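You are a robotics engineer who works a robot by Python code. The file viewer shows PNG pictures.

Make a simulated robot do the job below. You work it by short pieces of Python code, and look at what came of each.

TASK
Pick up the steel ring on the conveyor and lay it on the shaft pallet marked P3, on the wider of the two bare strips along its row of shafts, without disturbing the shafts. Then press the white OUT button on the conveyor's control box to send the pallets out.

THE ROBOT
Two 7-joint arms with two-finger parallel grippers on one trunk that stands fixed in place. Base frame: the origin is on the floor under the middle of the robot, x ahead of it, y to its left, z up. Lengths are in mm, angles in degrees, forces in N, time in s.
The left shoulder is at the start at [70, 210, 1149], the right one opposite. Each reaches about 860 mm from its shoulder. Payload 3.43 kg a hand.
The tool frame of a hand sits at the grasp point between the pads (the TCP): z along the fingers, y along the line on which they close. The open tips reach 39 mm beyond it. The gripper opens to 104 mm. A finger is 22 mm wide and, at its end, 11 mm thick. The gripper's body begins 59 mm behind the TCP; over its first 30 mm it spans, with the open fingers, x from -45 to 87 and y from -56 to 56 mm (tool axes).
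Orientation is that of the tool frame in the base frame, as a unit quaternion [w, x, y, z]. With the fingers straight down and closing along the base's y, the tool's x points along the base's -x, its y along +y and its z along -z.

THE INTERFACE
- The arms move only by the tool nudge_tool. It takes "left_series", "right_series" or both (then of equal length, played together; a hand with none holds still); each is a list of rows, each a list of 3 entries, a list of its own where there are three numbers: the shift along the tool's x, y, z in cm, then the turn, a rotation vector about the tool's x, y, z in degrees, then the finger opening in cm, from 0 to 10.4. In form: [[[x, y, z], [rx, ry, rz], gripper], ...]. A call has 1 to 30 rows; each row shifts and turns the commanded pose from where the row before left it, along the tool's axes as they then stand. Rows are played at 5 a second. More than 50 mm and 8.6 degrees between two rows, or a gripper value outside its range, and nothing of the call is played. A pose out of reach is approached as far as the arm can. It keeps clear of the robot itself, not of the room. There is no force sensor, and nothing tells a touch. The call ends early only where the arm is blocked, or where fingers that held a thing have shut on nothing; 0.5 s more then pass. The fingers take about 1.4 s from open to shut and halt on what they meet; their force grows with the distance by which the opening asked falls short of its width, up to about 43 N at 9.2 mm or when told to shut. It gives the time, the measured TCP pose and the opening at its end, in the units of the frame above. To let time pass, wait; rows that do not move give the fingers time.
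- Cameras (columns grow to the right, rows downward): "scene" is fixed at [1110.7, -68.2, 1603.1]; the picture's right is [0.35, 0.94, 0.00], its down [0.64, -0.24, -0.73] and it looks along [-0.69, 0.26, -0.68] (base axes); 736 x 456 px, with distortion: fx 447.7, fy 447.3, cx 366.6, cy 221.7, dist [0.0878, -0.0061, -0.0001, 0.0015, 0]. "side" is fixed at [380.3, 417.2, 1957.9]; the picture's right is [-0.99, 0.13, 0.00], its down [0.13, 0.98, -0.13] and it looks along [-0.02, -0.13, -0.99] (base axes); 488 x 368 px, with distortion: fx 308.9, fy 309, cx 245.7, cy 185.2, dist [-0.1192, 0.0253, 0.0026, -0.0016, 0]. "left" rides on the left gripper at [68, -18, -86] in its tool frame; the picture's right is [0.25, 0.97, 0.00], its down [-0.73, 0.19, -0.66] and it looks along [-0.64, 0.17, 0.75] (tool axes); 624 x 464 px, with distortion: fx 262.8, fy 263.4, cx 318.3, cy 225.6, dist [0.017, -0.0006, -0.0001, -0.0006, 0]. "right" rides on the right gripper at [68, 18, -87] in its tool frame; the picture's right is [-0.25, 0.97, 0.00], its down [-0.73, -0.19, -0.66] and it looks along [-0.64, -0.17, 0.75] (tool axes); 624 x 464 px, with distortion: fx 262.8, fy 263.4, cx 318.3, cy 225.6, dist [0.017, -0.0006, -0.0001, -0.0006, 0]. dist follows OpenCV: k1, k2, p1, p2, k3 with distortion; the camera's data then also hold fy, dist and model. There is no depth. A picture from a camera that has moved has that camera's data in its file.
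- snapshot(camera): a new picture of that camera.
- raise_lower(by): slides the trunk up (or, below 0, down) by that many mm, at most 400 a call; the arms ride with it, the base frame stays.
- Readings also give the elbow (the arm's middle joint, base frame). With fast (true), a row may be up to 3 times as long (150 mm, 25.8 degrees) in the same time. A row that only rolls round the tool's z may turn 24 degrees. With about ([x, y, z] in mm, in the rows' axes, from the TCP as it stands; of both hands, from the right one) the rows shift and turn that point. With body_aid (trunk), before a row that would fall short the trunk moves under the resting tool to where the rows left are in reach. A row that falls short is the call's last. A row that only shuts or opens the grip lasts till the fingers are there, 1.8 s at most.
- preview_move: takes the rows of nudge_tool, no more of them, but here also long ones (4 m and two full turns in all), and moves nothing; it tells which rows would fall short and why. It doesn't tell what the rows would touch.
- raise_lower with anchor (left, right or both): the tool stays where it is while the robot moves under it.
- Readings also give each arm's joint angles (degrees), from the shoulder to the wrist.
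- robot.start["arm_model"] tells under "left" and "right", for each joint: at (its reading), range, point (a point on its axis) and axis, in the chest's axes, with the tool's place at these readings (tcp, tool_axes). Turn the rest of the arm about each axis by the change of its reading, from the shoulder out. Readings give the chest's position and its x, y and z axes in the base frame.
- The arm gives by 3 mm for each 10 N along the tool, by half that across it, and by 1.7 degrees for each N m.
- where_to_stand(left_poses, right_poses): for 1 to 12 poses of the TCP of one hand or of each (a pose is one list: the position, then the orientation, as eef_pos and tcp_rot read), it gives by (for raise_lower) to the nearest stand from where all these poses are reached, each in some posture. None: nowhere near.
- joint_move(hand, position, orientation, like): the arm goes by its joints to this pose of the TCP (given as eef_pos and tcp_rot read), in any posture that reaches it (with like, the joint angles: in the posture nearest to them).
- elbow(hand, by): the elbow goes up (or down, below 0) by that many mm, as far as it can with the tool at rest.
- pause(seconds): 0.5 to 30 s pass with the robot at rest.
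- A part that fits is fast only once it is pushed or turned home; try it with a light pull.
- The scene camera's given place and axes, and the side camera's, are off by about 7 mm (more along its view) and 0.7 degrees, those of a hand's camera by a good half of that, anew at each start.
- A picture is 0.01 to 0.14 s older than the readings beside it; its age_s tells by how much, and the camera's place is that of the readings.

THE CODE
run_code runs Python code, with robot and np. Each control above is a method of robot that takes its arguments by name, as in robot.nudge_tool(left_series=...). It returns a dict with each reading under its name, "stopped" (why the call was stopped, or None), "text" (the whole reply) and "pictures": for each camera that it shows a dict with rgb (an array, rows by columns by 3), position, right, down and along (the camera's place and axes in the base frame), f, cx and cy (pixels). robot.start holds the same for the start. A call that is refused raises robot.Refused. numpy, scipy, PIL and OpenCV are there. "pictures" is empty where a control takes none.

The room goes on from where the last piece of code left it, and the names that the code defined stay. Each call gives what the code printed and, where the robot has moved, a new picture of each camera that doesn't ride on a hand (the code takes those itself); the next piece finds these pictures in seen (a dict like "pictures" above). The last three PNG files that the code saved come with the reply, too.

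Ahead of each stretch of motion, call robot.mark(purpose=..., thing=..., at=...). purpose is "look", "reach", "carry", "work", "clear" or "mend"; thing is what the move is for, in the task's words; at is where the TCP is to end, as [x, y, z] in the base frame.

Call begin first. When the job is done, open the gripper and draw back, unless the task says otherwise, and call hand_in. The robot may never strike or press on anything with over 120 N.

Request:
begin()

```text
The code runs in /workdir/runs/start0.
time: 0.0
left_eef_pos: [363.5, 486.7, 1165.8]
left_tcp_rot: [-0.001, 0.0, 1.0, -0.001]
left_opening: 104.0
left_joint angles: [-4.0, 141.8, 0.7, 96.5, -76.2, 50.4, 105.3]
left_elbow: [120.0, 428.1, 1426.3]
right_eef_pos: [371.5, 66.0, 1192.3]
right_tcp_rot: [0.001, 0.0, 1.0, -0.001]
right_opening: 103.9
right_joint angles: [150.6, -1.9, -105.0, 94.1, -64.9, 58.9, -168.5]
right_elbow: [250.3, -164.2, 1453.5]
trunk travel left (down, up): [-644.0, 296.0]
chest position: [3.1, 3.1, 1148.6]
chest axes: [[1.0, 0.0, -0.0027], [0.0, 1.0, -0.0021], [0.0027, 0.0021, 1.0]]
at 0 s; pictures: scene, side
```

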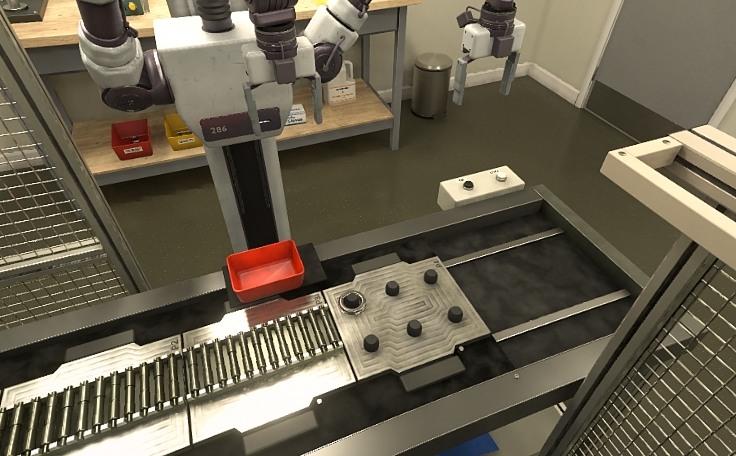

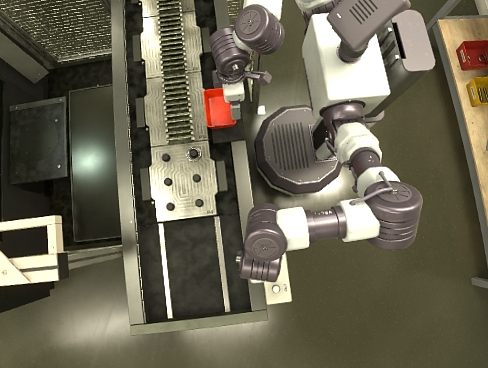

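```python
from PIL import Image
import cv2
print(robot.start.keys())
print(robot.start['text'])
print(robot.start['arm_model'])
P={}
for c in ['scene','side','left','right']:
    r=robot.snapshot(camera=c)
    P[c]=r['pictures'][c]
    print(c,{k:v for k,v in P[c].items() if k!='rgb'})
def crop(p,box,s,name):
    im=Image.fromarray(p['rgb']).crop(box)
    im=im.resize((int(im.width*s),int(im.height*s)),Image.BICUBIC); im.save(name)
crop(P['scene'],(150,220,520,456),4,'a.png')
crop(P['right'],(0,0,624,464),2,'b.png')
crop(P['left'],(0,0,624,464),2,'c.png')
```

```text
dict_keys(['stopped', 'text', 'time', 'left_eef_pos', 'left_tcp_rot', 'left_opening', 'left_joint angles', 'left_elbow', 'right_eef_pos', 'right_tcp_rot', 'right_opening', 'right_joint angles', 'right_elbow', 'trunk travel left (down, up)', 'chest position', 'chest axes', 'pictures', 'arm_model'])
time: 0.0
left_eef_pos: [363.5, 486.7, 1165.8]
left_tcp_rot: [-0.001, 0.0, 1.0, -0.001]
left_opening: 104.0
left_joint angles: [-4.0, 141.8, 0.7, 96.5, -76.2, 50.4, 105.3]
left_elbow: [120.0, 428.1, 1426.3]
right_eef_pos: [371.5, 66.0, 1192.3]
right_tcp_rot: [0.001, 0.0, 1.0, -0.001]
right_opening: 103.9
right_joint angles: [150.6, -1.9, -105.0, 94.1, -64.9, 58.9, -168.5]
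right_elbow: [250.3, -164.2, 1453.5]
trunk travel left (down, up): [-644.0, 296.0]
chest position: [3.1, 3.1, 1148.6]
chest axes: [[1.0, 0.0, -0.0027], [0.0, 1.0, -0.0021], [0.0027, 0.0021, 1.0]]
{'left': {'at': [-4.02, 141.76, 0.72, 96.5, -76.23, 50.41, 105.35], 'range': [[-66.0, 170.0], [-23.0, 147.0], [-147.0, 147.0], [2.0, 144.0], [-84.0, 84.0], [-115.0, 115.0], [-172.0, 172.0]], 'point': [[66.9, 136.4, 0.7], [66.9, 207.1, 0.9], [72.6, 272.9, 84.5], [116.0, 426.0, 277.8], [341.0, 426.8, 268.2], [356.6, 483.3, 220.1], [356.8, 483.4, 165.1]], 'axis': [[0.0, -1.0, -0.0021], [0.9977, 0.0001, -0.0674], [-0.0529, -0.6174, -0.7849], [-0.0291, 0.7866, -0.6168], [-0.1657, -0.6123, -0.7731], [-0.9643, 0.2646, -0.003], [-0.0039, -0.003, 1.0]], 'slides': [False, False, False, False, False, False, False], 'tcp': [357.4, 483.8, 20.6], 'tool_axes': [[-1.0, 0.0, -0.0039], [0.0, 1.0, 0.003], [0.0039, 0.003, -1.0]]}, 'right': {'at': [150.65, -1.93, -105.04, 94.08, -64.93, 58.93, -168.5], 'range': [[-66.0, 170.0], [-23.0, 147.0], [-147.0, 147.0], [2.0, 144.0], [-84.0, 84.0], [-115.0, 115.0], [-172.0, 172.0]], 'point': [[66.9, -141.3, 0.1], [66.9, -211.9, 0.0], [118.9, -208.5, 92.9], [246.5, -171.4, 305.2], [300.8, 46.1, 283.3], [364.6, 59.2, 244.6], [364.9, 59.4, 189.6]], 'axis': [[0.0, -1.0, -0.0021], [0.8729, 0.001, -0.4879], [0.4876, 0.0319, 0.8725], [-0.8473, 0.2584, 0.4641], [0.5014, 0.1005, 0.8594], [-0.2001, 0.9798, 0.0021], [0.005, 0.0032, -1.0]], 'slides': [False, False, False, False, False, False, False], 'tcp': [365.6, 59.8, 45.1], 'tool_axes': [[-1.0, -0.0006, -0.005], [-0.0007, 1.0, 0.0032], [0.005, 0.0032, -1.0]]}}
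scene {'position': array([1110.7,  -68.2, 1603.1]), 'right': array([0.35  , 0.9367, 0.    ]), 'down': array([ 0.6357, -0.2375, -0.7345]), 'along': array([-0.688 ,  0.2571, -0.6786]), 'f': 447.7, 'cx': 366.6, 'cy': 221.7, 'fy': 447.3, 'dist': array([ 0.0878, -0.0061, -0.0001,  0.0015,  0.    ]), 'model': 'radial', 'age_s': 0.099}
side {'position': array([ 380.3,  417.2, 1957.9]), 'right': array([-0.9917,  0.1286,  0.    ]), 'down': array([ 0.1275,  0.9832, -0.1305]), 'along': array([-0.0168, -0.1295, -0.9914]), 'f': 308.9, 'cx': 245.7, 'cy': 185.2, 'fy': 309.0, 'dist': array([-0.1192,  0.0253,  0.0026, -0.0016,  0.    ]), 'model': 'radial', 'age_s': 0.095}
left {'position': array([ 293.8,  472.8, 1250.6]), 'right': array([-2.525e-01,  9.676e-01, -7.000e-04]), 'down': array([0.7297, 0.1909, 0.6566]), 'along': array([ 0.6355,  0.1653, -0.7543]), 'f': 262.8, 'cx': 318.3, 'cy': 225.6, 'fy': 263.4, 'dist': array([ 0.017 , -0.0006, -0.0001, -0.0006,  0.    ]), 'model': 'radial', 'age_s': 0.117}
right {'position': array([ 302.2,   84.4, 1276.3]), 'right': array([ 0.2519,  0.9678, -0.0016]), 'down': array([ 0.7294, -0.1887,  0.6576]), 'along': array([ 0.636 , -0.1667, -0.7534]), 'f': 262.8, 'cx': 318.3, 'cy': 225.6, 'fy': 263.4, 'dist': array([ 0.017 , -0.0006, -0.0001, -0.0006,  0.    ]), 'model': 'radial', 'age_s': 0.12}
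at 0 s; pictures: a.png, b.png, c.png
```

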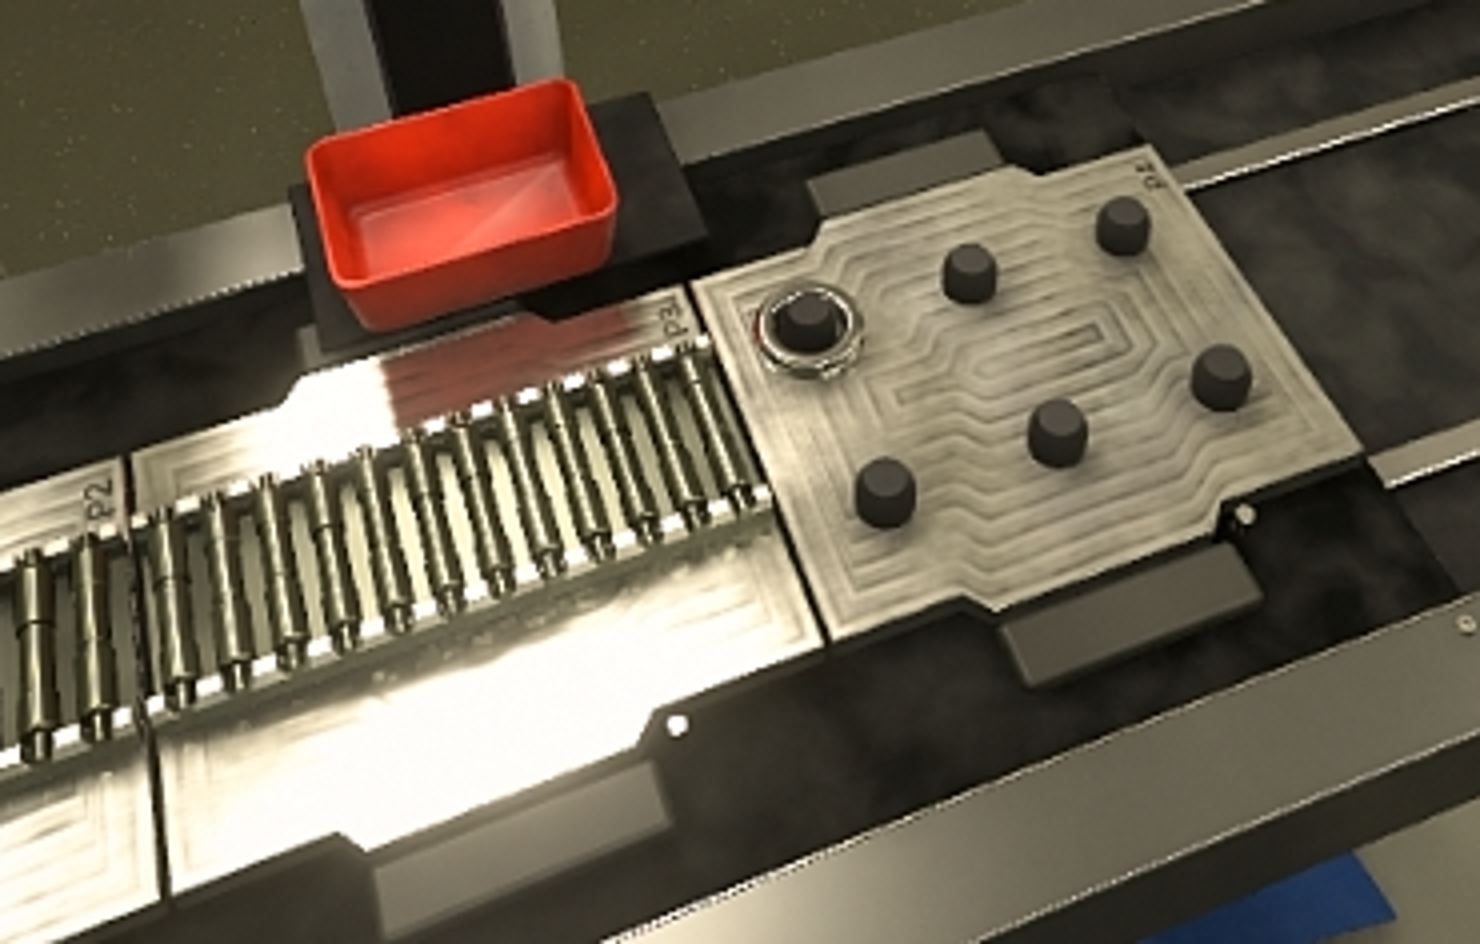

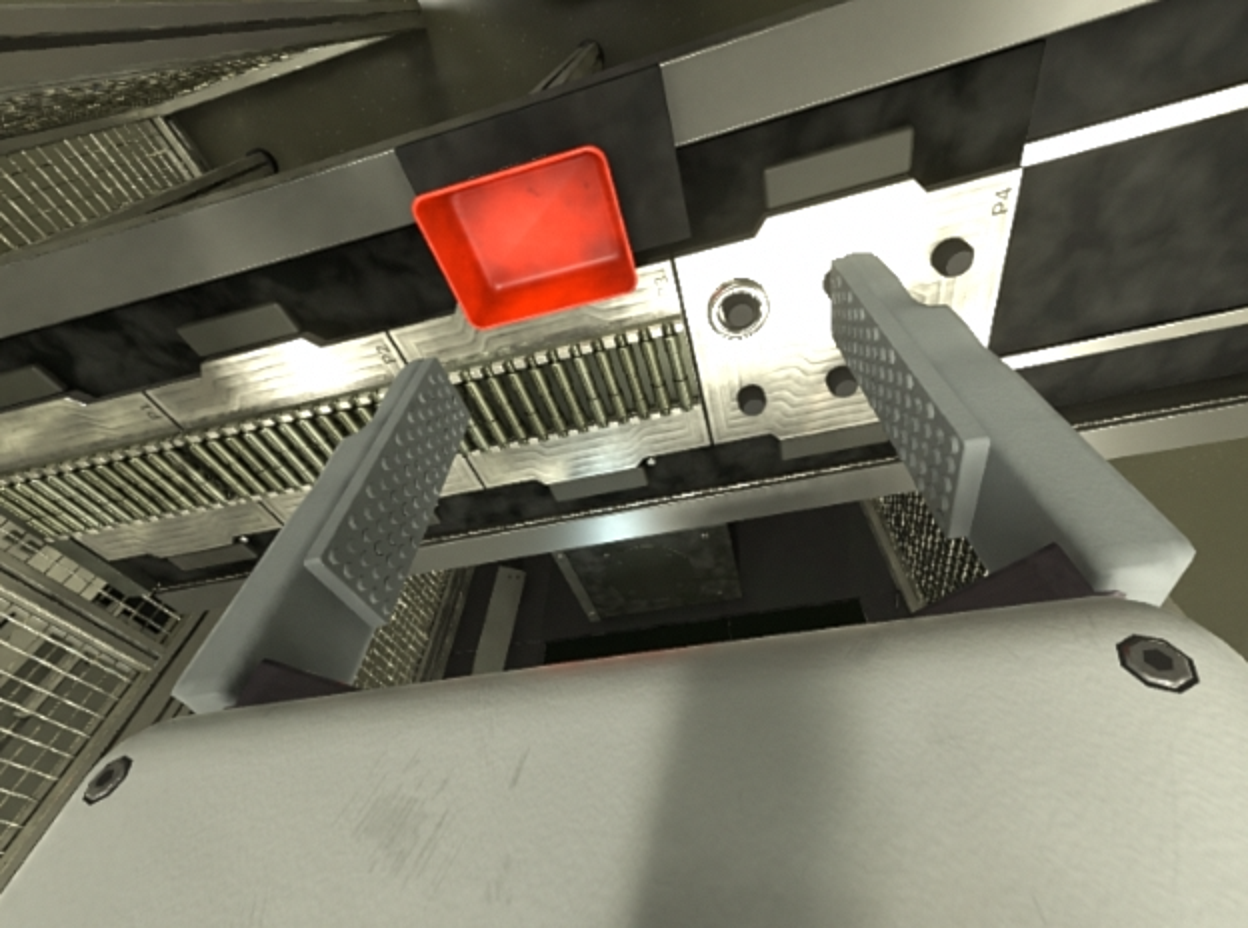

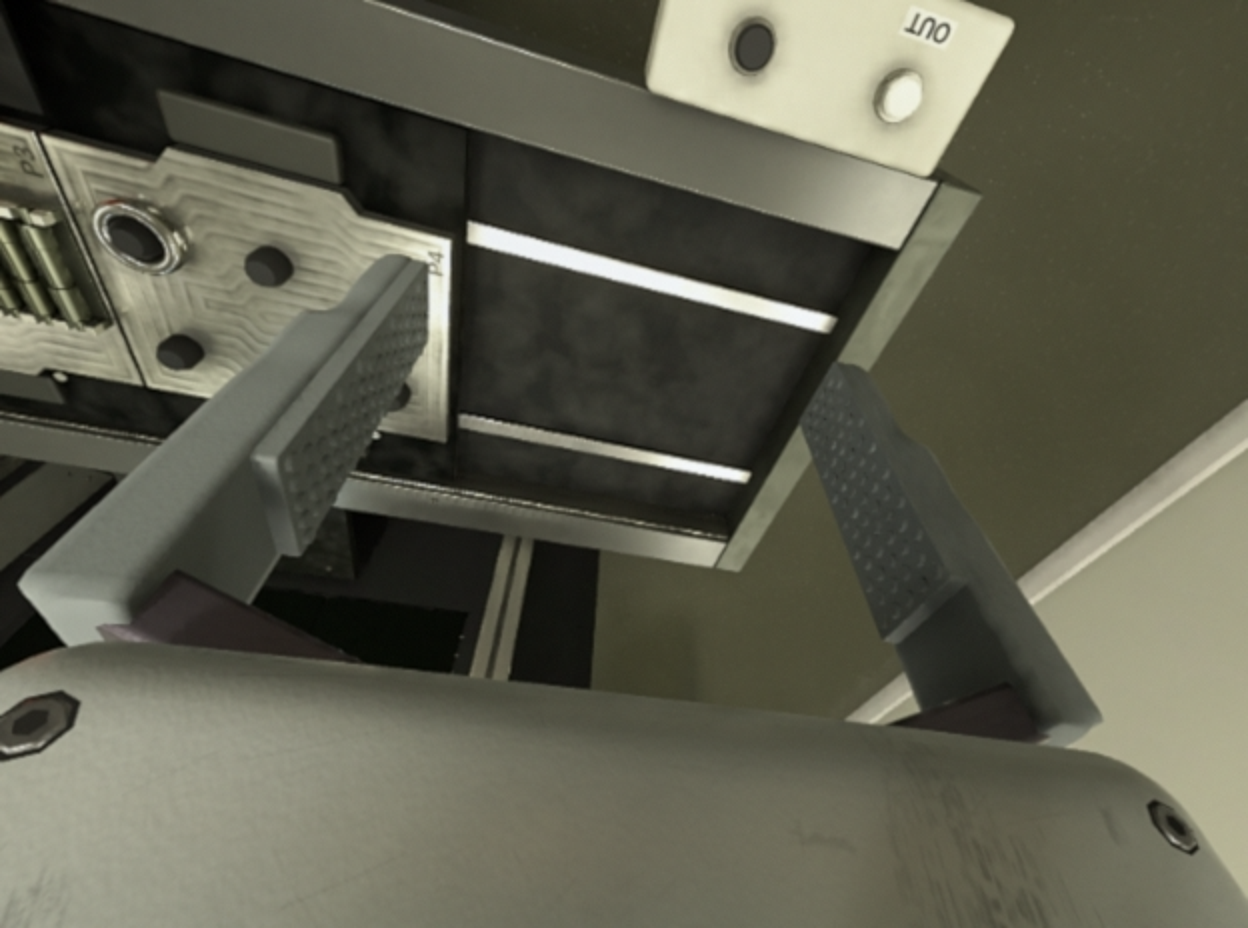

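```python
from PIL import ImageDraw
def cropim(p,box,s,step=10):
    im=Image.fromarray(p['rgb']).crop(box)
    im=im.resize((int(im.width*s),int(im.height*s)),Image.BICUBIC)
    d=ImageDraw.Draw(im)
    for x in range((box[0]//step+1)*step,box[2],step):
        X=(x-box[0]+.5)*s; d.line([(X,0),(X,8)],fill=(0,255,255)); d.text((X+2,8),str(x),fill=(0,255,255))
    for y in range((box[1]//step+1)*step,box[3],step):
        Y=(y-box[1]+.5)*s; d.line([(0,Y),(8,Y)],fill=(0,255,255)); d.text((10,Y-5),str(y),fill=(0,255,255))
    return im
def mont(ims,name,cols=2):
    w=max(i.width for i in ims);h=max(i.height for i in ims)
    rows=(len(ims)+cols-1)//cols
    M=Image.new('RGB',(w*cols,h*rows))
    for k,i in enumerate(ims): M.paste(i,((k%cols)*w,(k//cols)*h))
    M.save(name)
def K(p): return np.array([[p['f'],0,p['cx']],[0,p['fy'],p['cy']],[0,0,1]])
def ray(p,u,v):
    xy=cv2.undistortPoints(np.array([[[u,v]]],float),K(p),np.array(p['dist'],float))[0,0]
    d=p['right']*xy[0]+p['down']*xy[1]+p['along']; return np.array(p['position'],float),d/np.linalg.norm(d)
def proj(p,X):
    X=np.atleast_2d(np.array(X,float))-p['position']
    R=np.array([p['right'],p['down'],p['along']])
    return cv2.projectPoints((R@X.T).T.copy(),np.zeros(3),np.zeros(3),K(p),np.array(p['dist'],float))[0][:,0]
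def onz(p,u,v,z):
    o,d=ray(p,u,v); return o+d*(z-o[2])/d[2]
def tri(obs):
    A=np.zeros((3,3));b=np.zeros(3)
    for p,u,v in obs:
        o,d=ray(p,u,v);M=np.eye(3)-np.outer(d,d);A+=M;b+=M@o
    X=np.linalg.solve(A,b)
    return X,[np.round(proj(p,X)[0]-[u,v],1) for p,u,v in obs]
mont([cropim(P['scene'],(312,265,392,335),9),cropim(P['side'],(155,120,235,190),9),cropim(P['right'],(325,120,405,190),9),cropim(P['left'],(25,80,105,150),9)],'a.png')
cropim(P['side'],(125,60,305,340),5).save('b.png')
cropim(P['scene'],(420,150,560,230),9).save('c.png')
```

```text
at 0 s; pictures: a.png, b.png, c.png
```

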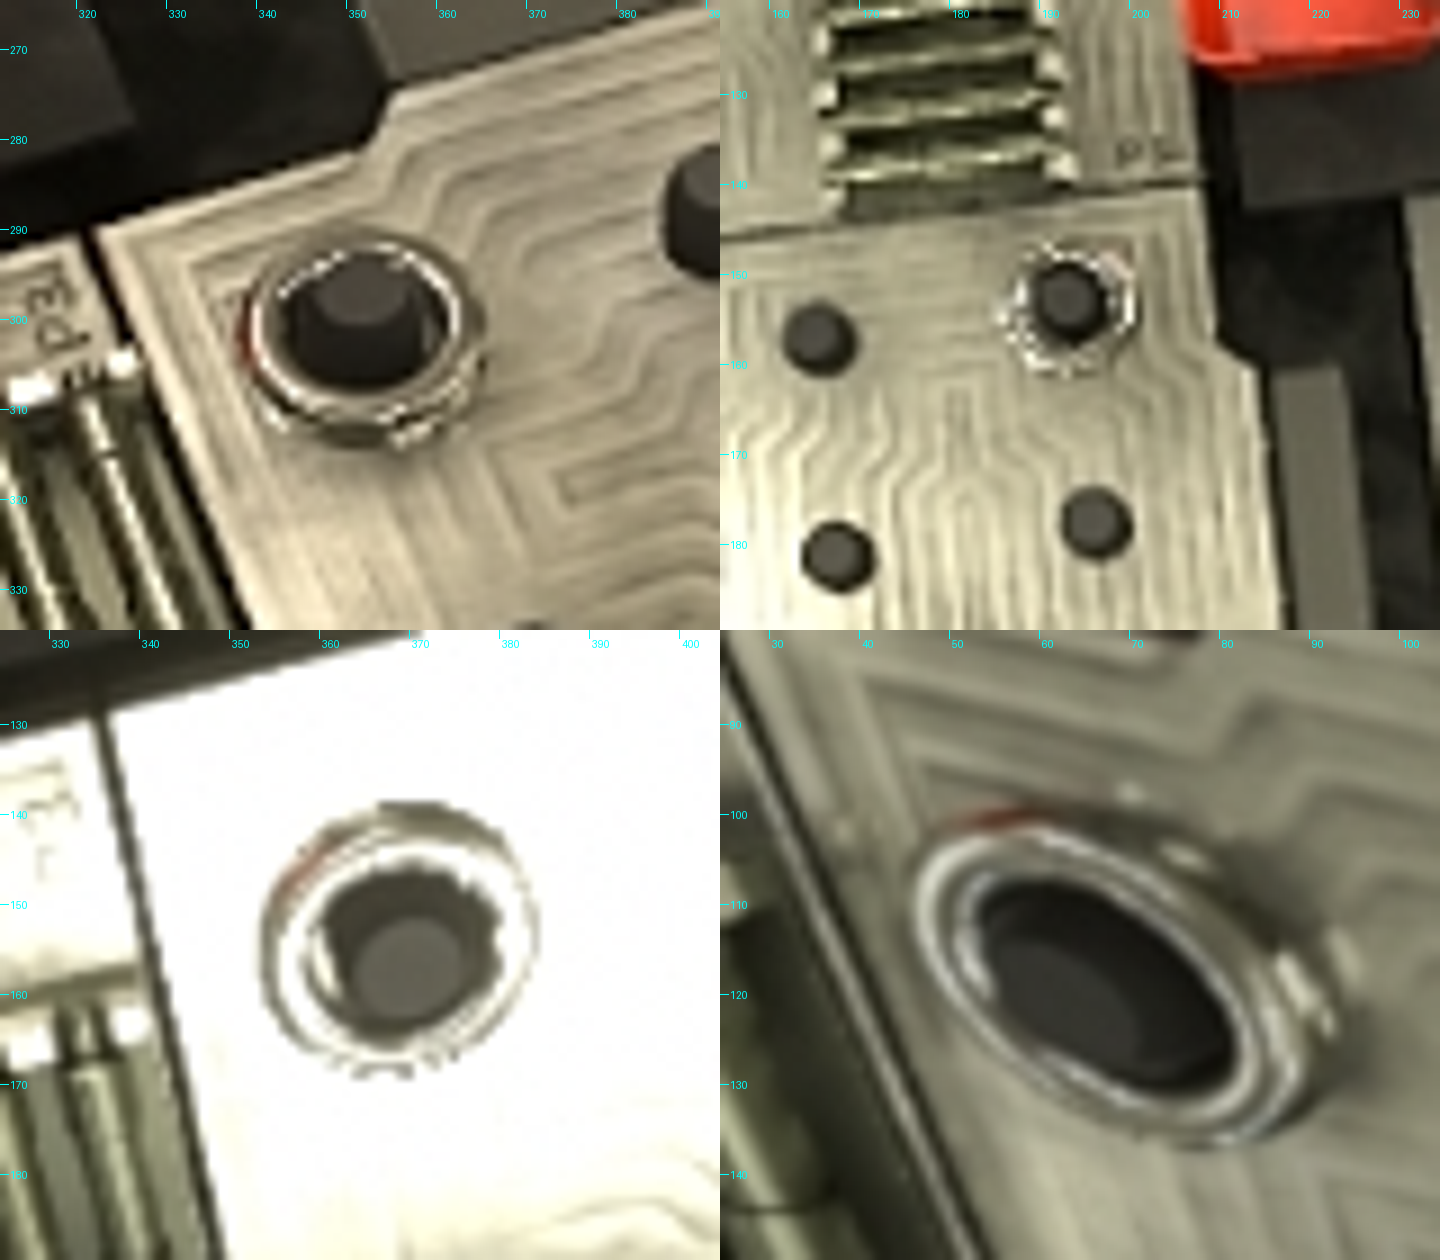

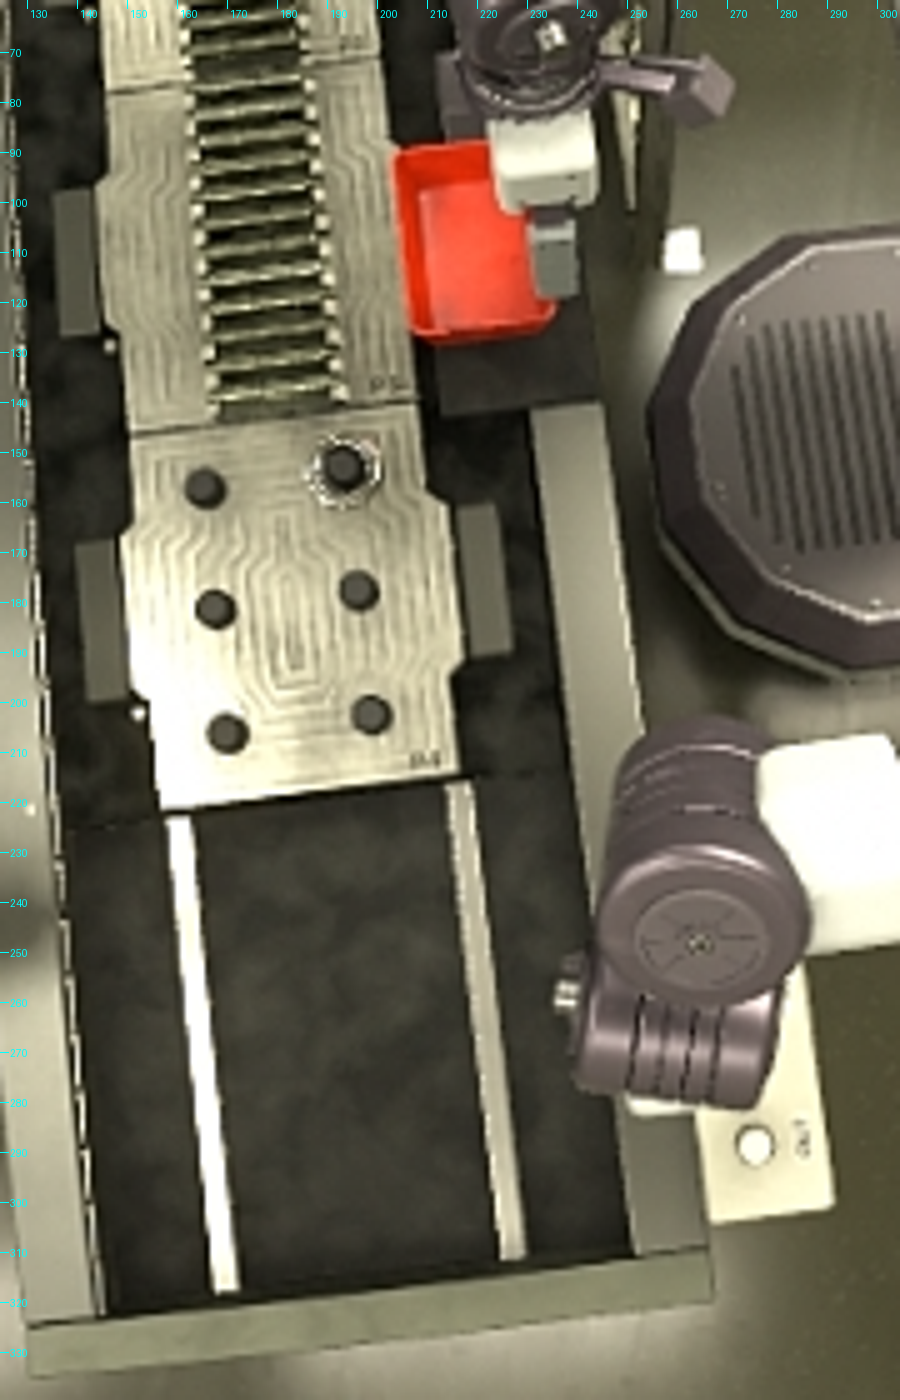

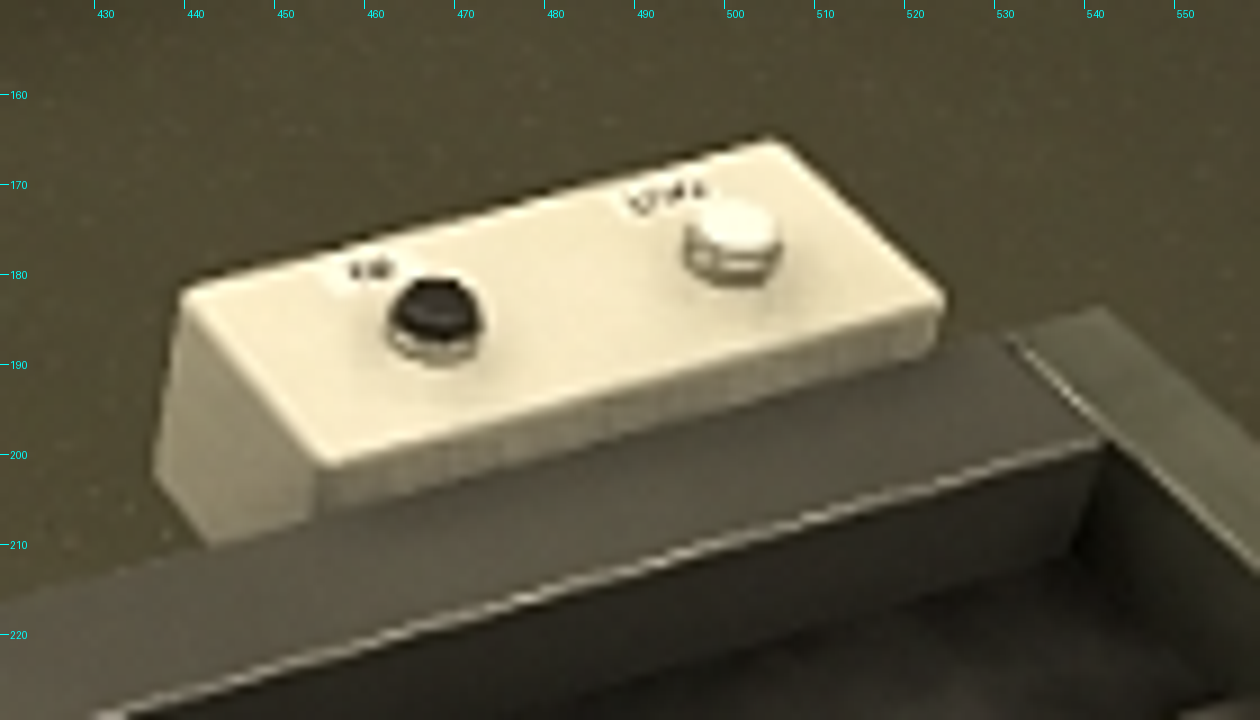

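```python
S,D,R,L=P['scene'],P['side'],P['right'],P['left']
print('peg top',tri([(S,351.5,296.7),(D,193,152.7),(R,369.6,156.6),(L,62.7,120.8)]))
print('corner',tri([(S,322,290),(D,207.7,140.5),(R,336.7,129),(L,20.5,66)]))
print('btn',tri([(S,501.3,174.7),(D,275.5,288.5),(L,451.7,47.3)]))
cropim(S,(310,240,510,400),7).save('a.png')
cropim(R,(310,70,530,240),6.5).save('b.png')
cropim(L,(0,50,240,230),6).save('c.png')
```

```text
peg top (array([541.00240247, 118.41156557, 826.42258462]), [array([3.7, 1. ]), array([ 0.2, -0.8]), array([-0.4, -0.7]), array([-3.8, -1.6])])
corner (array([483.31677394,  69.38302658, 802.41822267]), [array([4.3, 1.2]), array([-0. , -1.3]), array([-0.7, -1.7]), array([-4.1, -1.3])])
btn (array([300.10715371, 643.76155394, 849.82124884]), [array([ 3.8, -0.3]), array([ 1.1, -1.4]), array([-3.2, -1.5])])
at 0 s; pictures: a.png, b.png, c.png
```

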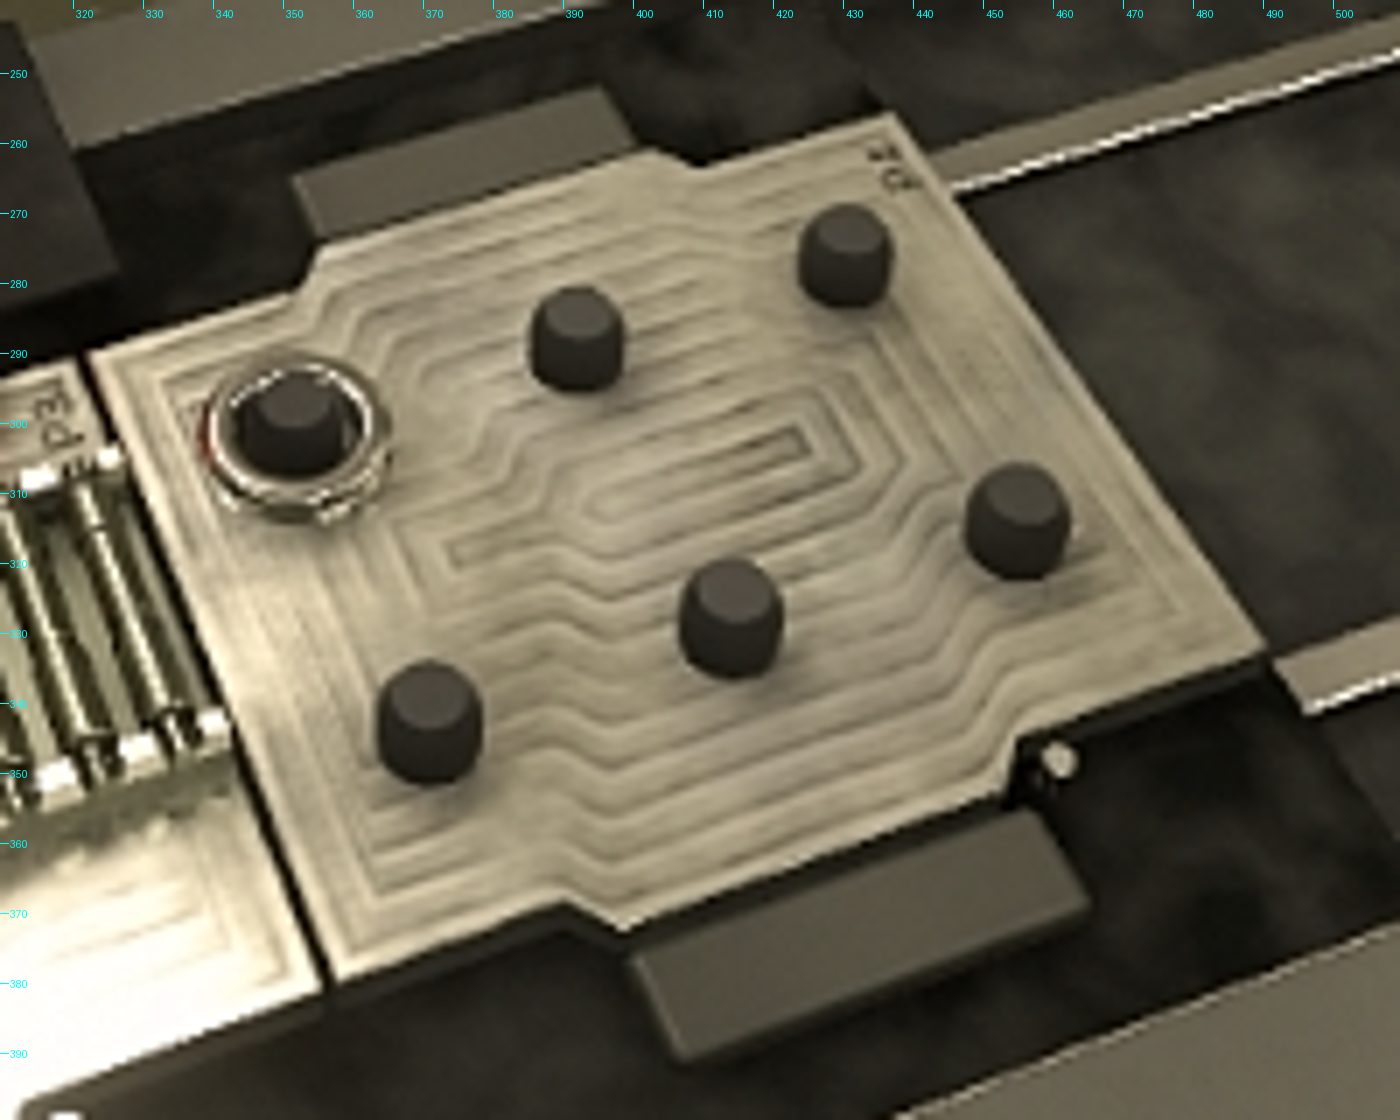

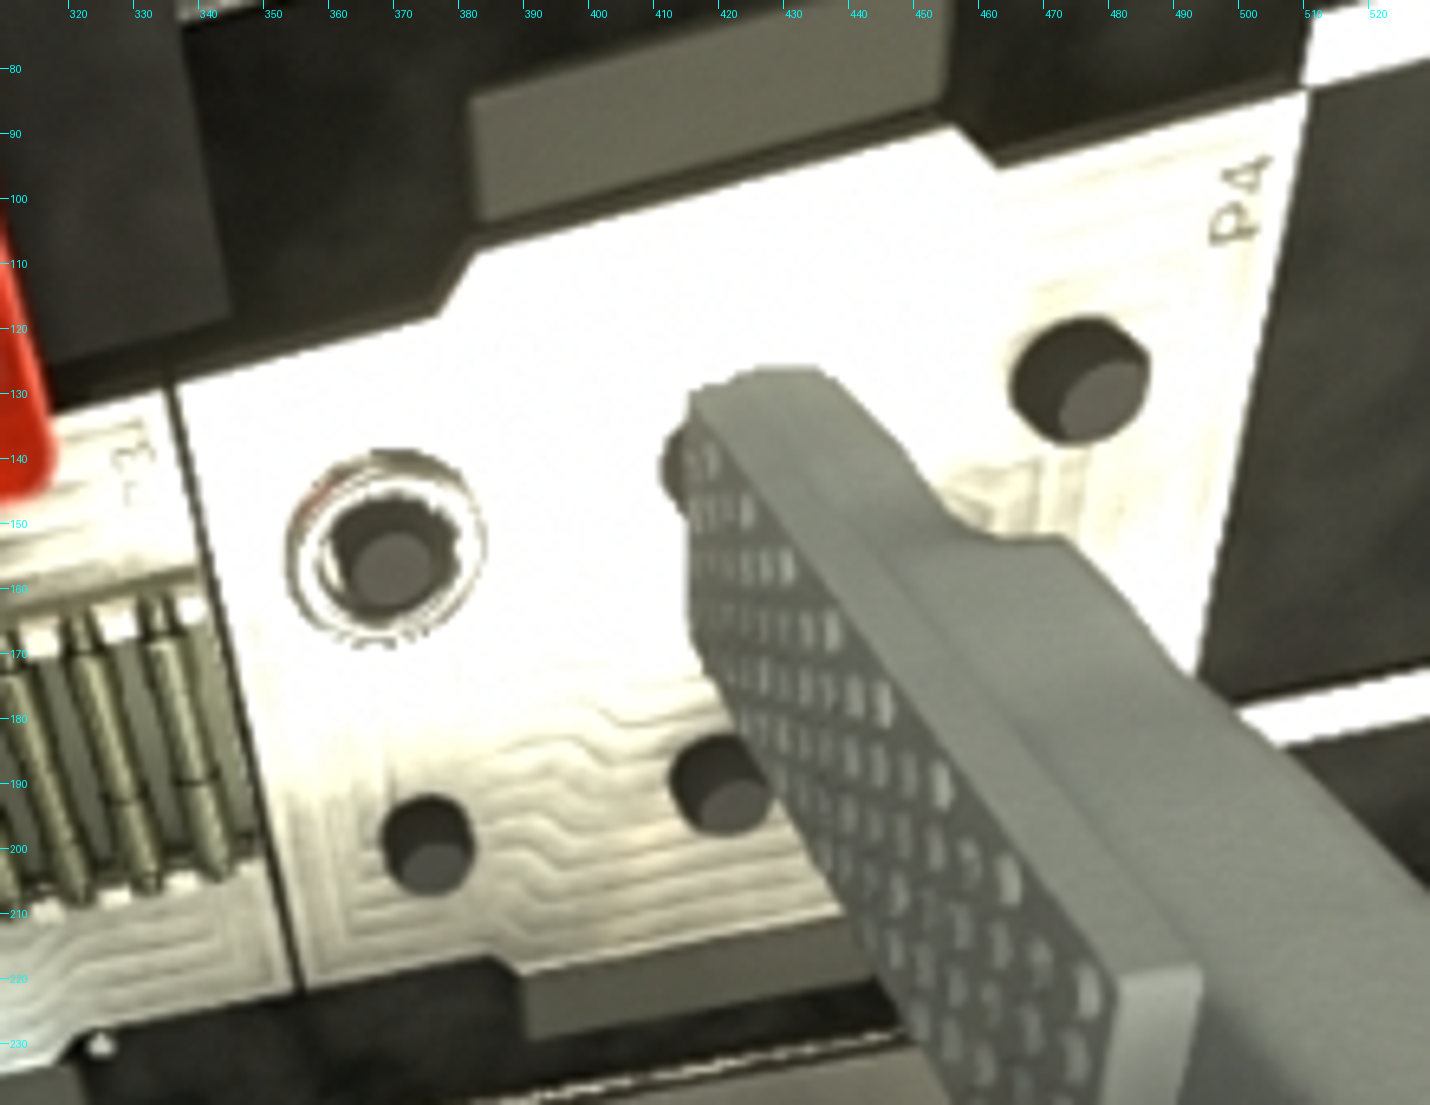

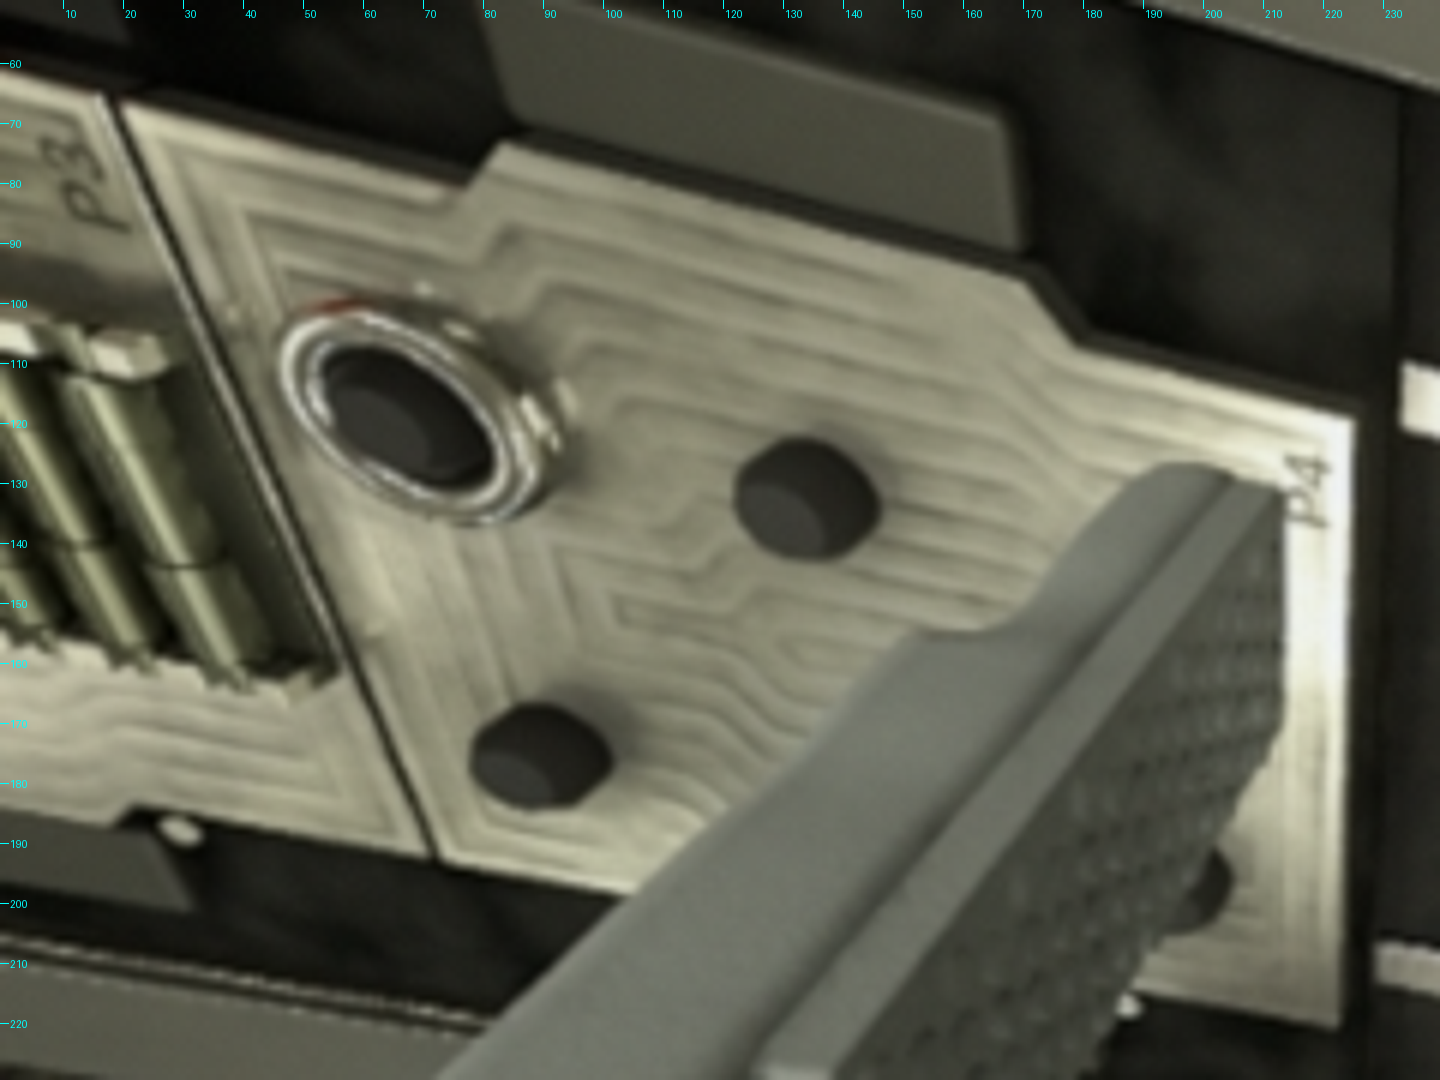

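```python
from scipy.optimize import least_squares
from scipy.spatial.transform import Rotation as Rot
OBS={
'S':dict(c1=(322.1,289.9),c2=(436.6,255.4),c3=(490.8,331.8),c4=(357.5,380.1),t1=(355.5,274.6),t2=(403.1,260.8),t3=(398.4,372.6),p1=(351.8,296.5),p2=(392.1,284.2),p3=(430.6,272.2),p4=(370.9,338.5),p5=(414.2,323.5),p6=(455.4,309.6),btn=(501.3,174.7),b1=(524.5,182.5),b2=(505.5,164.7),b3=(455.5,201.3),bin=(468.3,183.3)),
'R':dict(c1=(336.7,128.7),c2=(510.7,83.5),c4=(356.3,221.8),t1=(382.9,108.3),t2=(456.4,88.9),t3=(389.8,219.7),p1=(369.7,156.6),p3=(478.9,130.1),p4=(376.1,203.0),p5=(422.3,193.5)),
'L':dict(c1=(19.2,66.2),c2=(225.5,119.2),c3=(222.5,220.7),c4=(73.2,193.2),t1=(83.2,73.0),t2=(170.5,96.3),p1=(62.8,120.7),p2=(129.8,136.2),p4=(84.8,179.2),btn=(451.7,47.3),b1=(465,88),b2=(507.5,10),b3=(322.5,44.5),bin=(377,22.5)),
'D':dict(c1=(207.9,140.5),c2=(216.7,213.9),c3=(156.7,221.7),c4=(150.3,147.1),p1=(193,152.7),p2=(196.1,177.7),p3=(198.7,202.5),p4=(165.1,157.1),p5=(167.3,181.5),p6=(169.9,206.3),btn=(275.5,288.5),b1=(266.7,304),b2=(291.5,300.5))}
PIC={'S':S,'R':R,'L':L,'D':D}
CAM={'S':'scene','R':'right','L':'left','D':'side'}
def adj(p,e):
    q=dict(p);A=np.array([p['right'],p['down'],p['along']]).T
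    q['position']=p['position']+A@e[:3]
    B=A@Rot.from_rotvec(np.radians(e[3:])).as_matrix()
    q['right'],q['down'],q['along']=B.T
    return q
def bundle():
    names=sorted({n for o in OBS.values() for n in o if sum(n in oo for oo in OBS.values())>1})
    X0=np.array([tri([(PIC[k],*o[n]) for k,o in OBS.items() if n in o])[0] for n in names])
    cams=['scene','side','left','right']
    sig={'scene':[5,5,8,.45,.45,.45],'side':[5,5,8,.45,.45,.45],'left':[2.5,2.5,3.5,.25,.25,.25],'right':[2.5,2.5,3.5,.25,.25,.25]}
    def f(x):
        E={c:x[6*i:6*i+6] for i,c in enumerate(cams)};X=dict(zip(names,x[24:].reshape(-1,3)))
        r=[E[c]/sig[c] for c in cams]
        for k,o in OBS.items():
            q=adj(PIC[k],E[CAM[k]]);ns=[n for n in o if n in X]
            r.append(((proj(q,[X[n] for n in ns])-[o[n] for n in ns])/0.5).ravel())
        for g in (('c','t'),('p',)):
            z=np.array([X[n][2] for n in names if n[0] in g]); r.append((z-z.mean())/0.4)
        return np.concatenate(r)
    s=least_squares(f,np.r_[np.zeros(24),X0.ravel()],loss='soft_l1')
    C=np.linalg.inv(s.jac.T@s.jac);sd=np.sqrt(np.diag(C))
    E={c:s.x[6*i:6*i+6] for i,c in enumerate(cams)};X=dict(zip(names,s.x[24:].reshape(-1,3)))
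    print('rms',np.sqrt(np.mean(s.fun**2)),np.abs(s.fun).max())
    for c in cams:print(c,E[c].round(2))
    for i,n in enumerate(names):print(n,X[n].round(1),sd[24+3*i:27+3*i].round(1))
    return E,X
np.set_printoptions(suppress=True)
E,X=bundle()
def ortho(p,z,xr,yr,s=3,step=20):
    xs=np.arange(xr[1],xr[0],-1/s);ys=np.arange(yr[1],yr[0],-1/s)
    G=np.stack(np.meshgrid(xs,ys,indexing='ij'),-1);G=np.concatenate([G,np.full(G.shape[:2]+(1,),z)],-1)
    uv=proj(p,G.reshape(-1,3)).reshape(G.shape[:2]+(2,)).astype(np.float32)
    im=Image.fromarray(cv2.remap(p['rgb'],uv[...,0],uv[...,1],cv2.INTER_CUBIC));d=ImageDraw.Draw(im)
    for x in range(int(xr[0]//step+1)*step,int(xr[1]),step):
        Y=(xr[1]-x)*s;d.line([(0,Y),(8,Y)],fill=(0,255,255));d.text((10,Y-5),str(x),fill=(0,200,255))
    for y in range(int(yr[0]//step+1)*step,int(yr[1]),step):
        Xx=(yr[1]-y)*s;d.line([(Xx,0),(Xx,8)],fill=(0,255,255));d.text((Xx-8,10),str(y),fill=(0,200,255))
    return im
zp=np.mean([X[n][2] for n in X if n[0] in 'ct'])
mont([ortho(adj(PIC[k],E[CAM[k]]),zp,(420,790),(-240,200),1.7) for k in 'SDRL'],'a.png')
```

```text
rms 0.3773905017734588 1.6693398781351234
scene [ 0.05  3.21  4.11 -0.21  0.75  0.42]
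side [ 0.46  0.16 -7.27 -0.02 -0.07 -0.18]
left [-1.04 -0.35  1.66  0.03  0.09  0.02]
right [ 0.65  0.11 -3.52  0.11  0.11 -0.02]
b1 [340.5 708.5 819.7] [2.9 4.5 5.7]
b2 [250.8 706.1 820. ] [3.  4.8 6.2]
b3 [342.3 490.6 818.9] [2.7 2.8 5.2]
bin [302.  550.  833.6] [2.7 3.2 5.4]
btn [301.5 654.8 833.7] [2.8 4.1 5.7]
c1 [485.5  72.2 800. ] [2.9 2.7 4.7]
c2 [484.9 361.4 800. ] [2.9 2.4 4.7]
c3 [712.9 362.4 800. ] [4.  2.7 4.7]
c4 [713.9  71.4 800. ] [4.  2.8 4.7]
p1 [543.8 121.9 822.4] [3.1 2.5 4.5]
p2 [543.7 216.9 822.3] [3.1 2.3 4.5]
p3 [542.4 311.9 822.3] [3.1 2.4 4.5]
p4 [653.3 122.  822.3] [3.6 2.6 4.5]
p5 [653.1 217.4 822.3] [3.6 2.4 4.5]
p6 [652.4 312.6 822.3] [3.7 2.6 4.5]
t1 [470.8 157.2 799.9] [2.9 2.4 4.7]
t2 [471.1 277.6 799.9] [2.8 2.3 4.7]
t3 [727.7 149.4 800. ] [4.  2.6 4.7]
at 0 s; pictures: a.png
```

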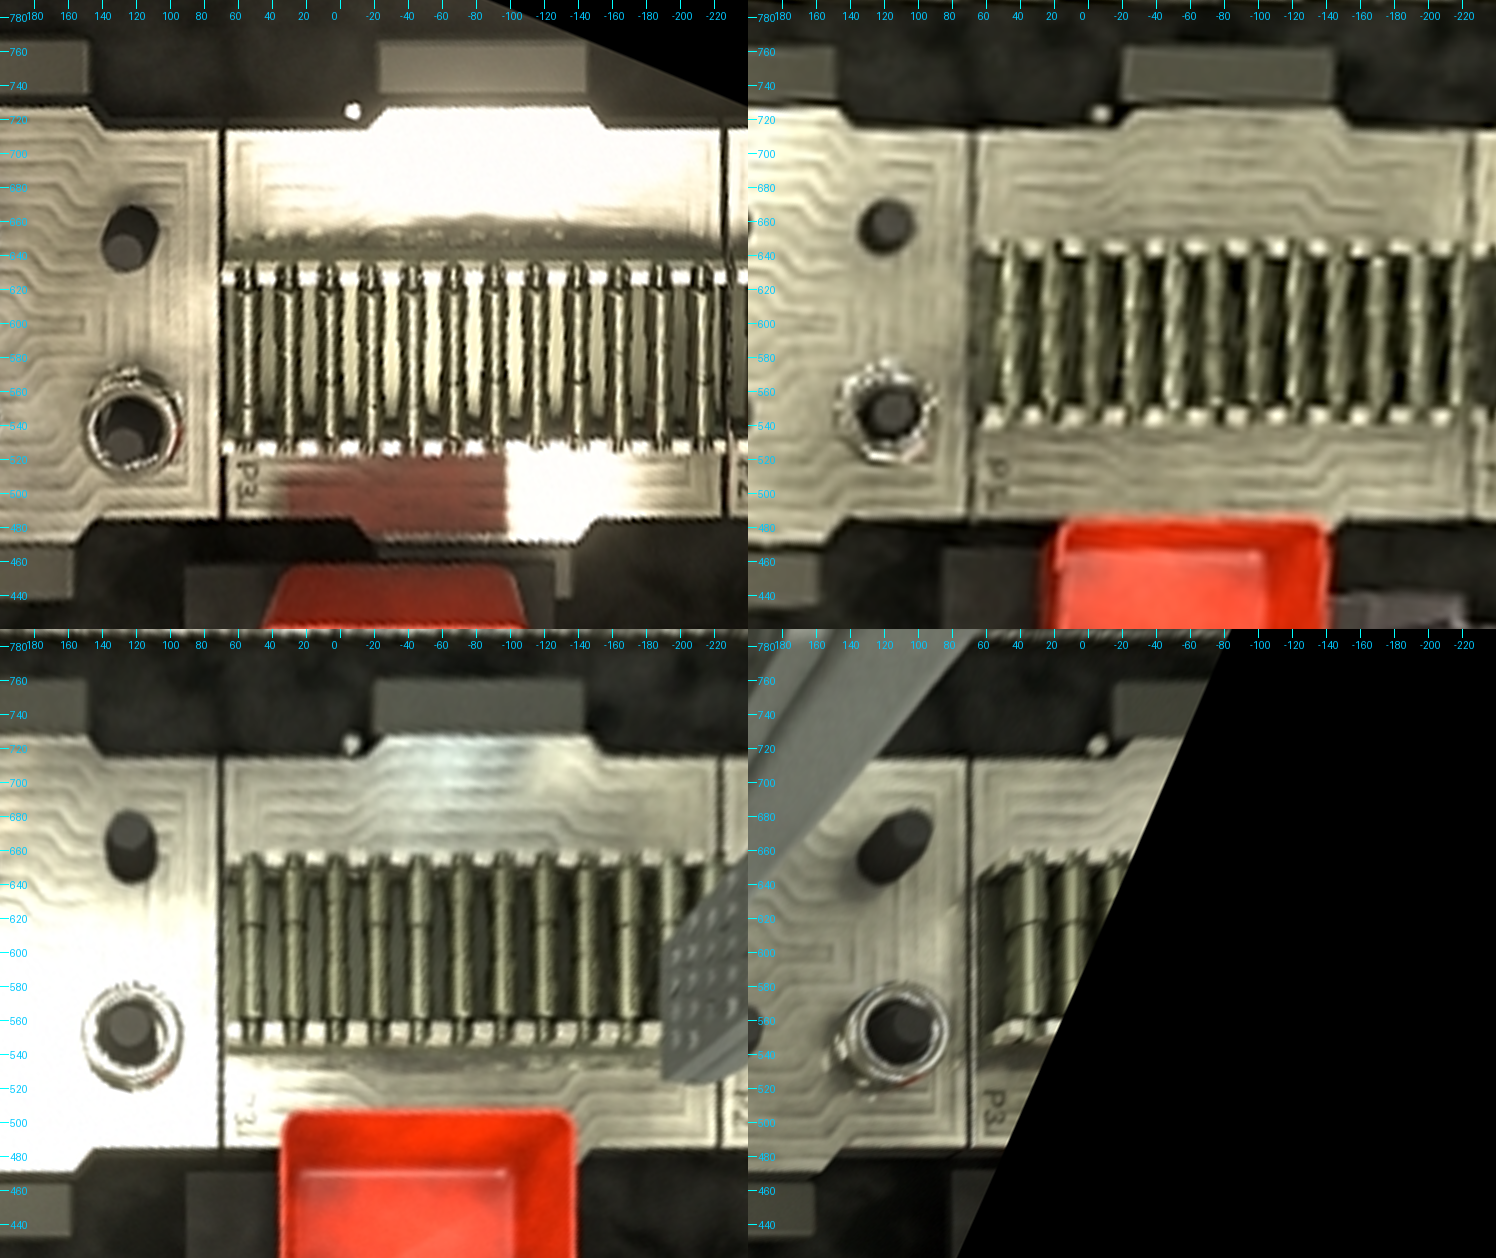

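```python
def q2R(q): return Rot.from_quat([q[1],q[2],q[3],q[0]])
def R2q(r): q=r.as_quat(); return [q[3],q[0],q[1],q[2]]
DOWN=q2R([0,0,1,0])
def rows_from(p0,R0,wps):
    rows=[];p=np.array(p0,float);Rc=R0
    for (p1,R1,g) in wps:
        p1=np.array(p1,float)
        rows.append([(Rc.inv().apply(p1-p)/10).tolist(),np.degrees((Rc.inv()*R1).as_rotvec()).tolist(),float(g)])
        p,Rc=p1,R1
    return rows
st=robot.start
qd=[0,0,1,0]
print(robot.where_to_stand(right_poses=[[545,121,842]+qd,[545,121,900]+qd,[684,-85,900]+qd,[684,-85,842]+qd],left_poses=[[301,655,865]+qd,[301,655,930]+qd])['text'])
pr,Rr=np.array(st['right_eef_pos']),q2R(st['right_tcp_rot'])
pl,Rl=np.array(st['left_eef_pos']),q2R(st['left_tcp_rot'])
r=robot.preview_move(right_series=rows_from(pr,Rr,[([545,121,930],DOWN,8),([545,121,842],DOWN,8),([545,121,900],DOWN,8),([684,-85,900],DOWN,8),([684,-85,842],DOWN,8)]))
print(r)
r=robot.preview_move(left_series=rows_from(pl,Rl,[([301,655,930],DOWN,0),([301,655,865],DOWN,0)]))
print(r)
```

```text
by: None
{'stopped': None, 'text': "right hand would fall short: row 1, 2, 3, 4, 5 (row 1: the arm would meet the robot's body; short by 27.0 mm and 0.0 degrees; another posture of the arm reaches the last pose; with body_aid the robot looks for a place from which the rows are in reach)", 'right hand would fall short': "row 1, 2, 3, 4, 5 (row 1: the arm would meet the robot's body; short by 27.0 mm and 0.0 degrees; another posture of the arm reaches the last pose; with body_aid the robot looks for a place from which the rows are in reach)", 'pictures': {}}
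{'stopped': None, 'text': 'every row is in reach', 'every row is in reach': '', 'pictures': {}}
at 0 s; pictures: scene, side
```

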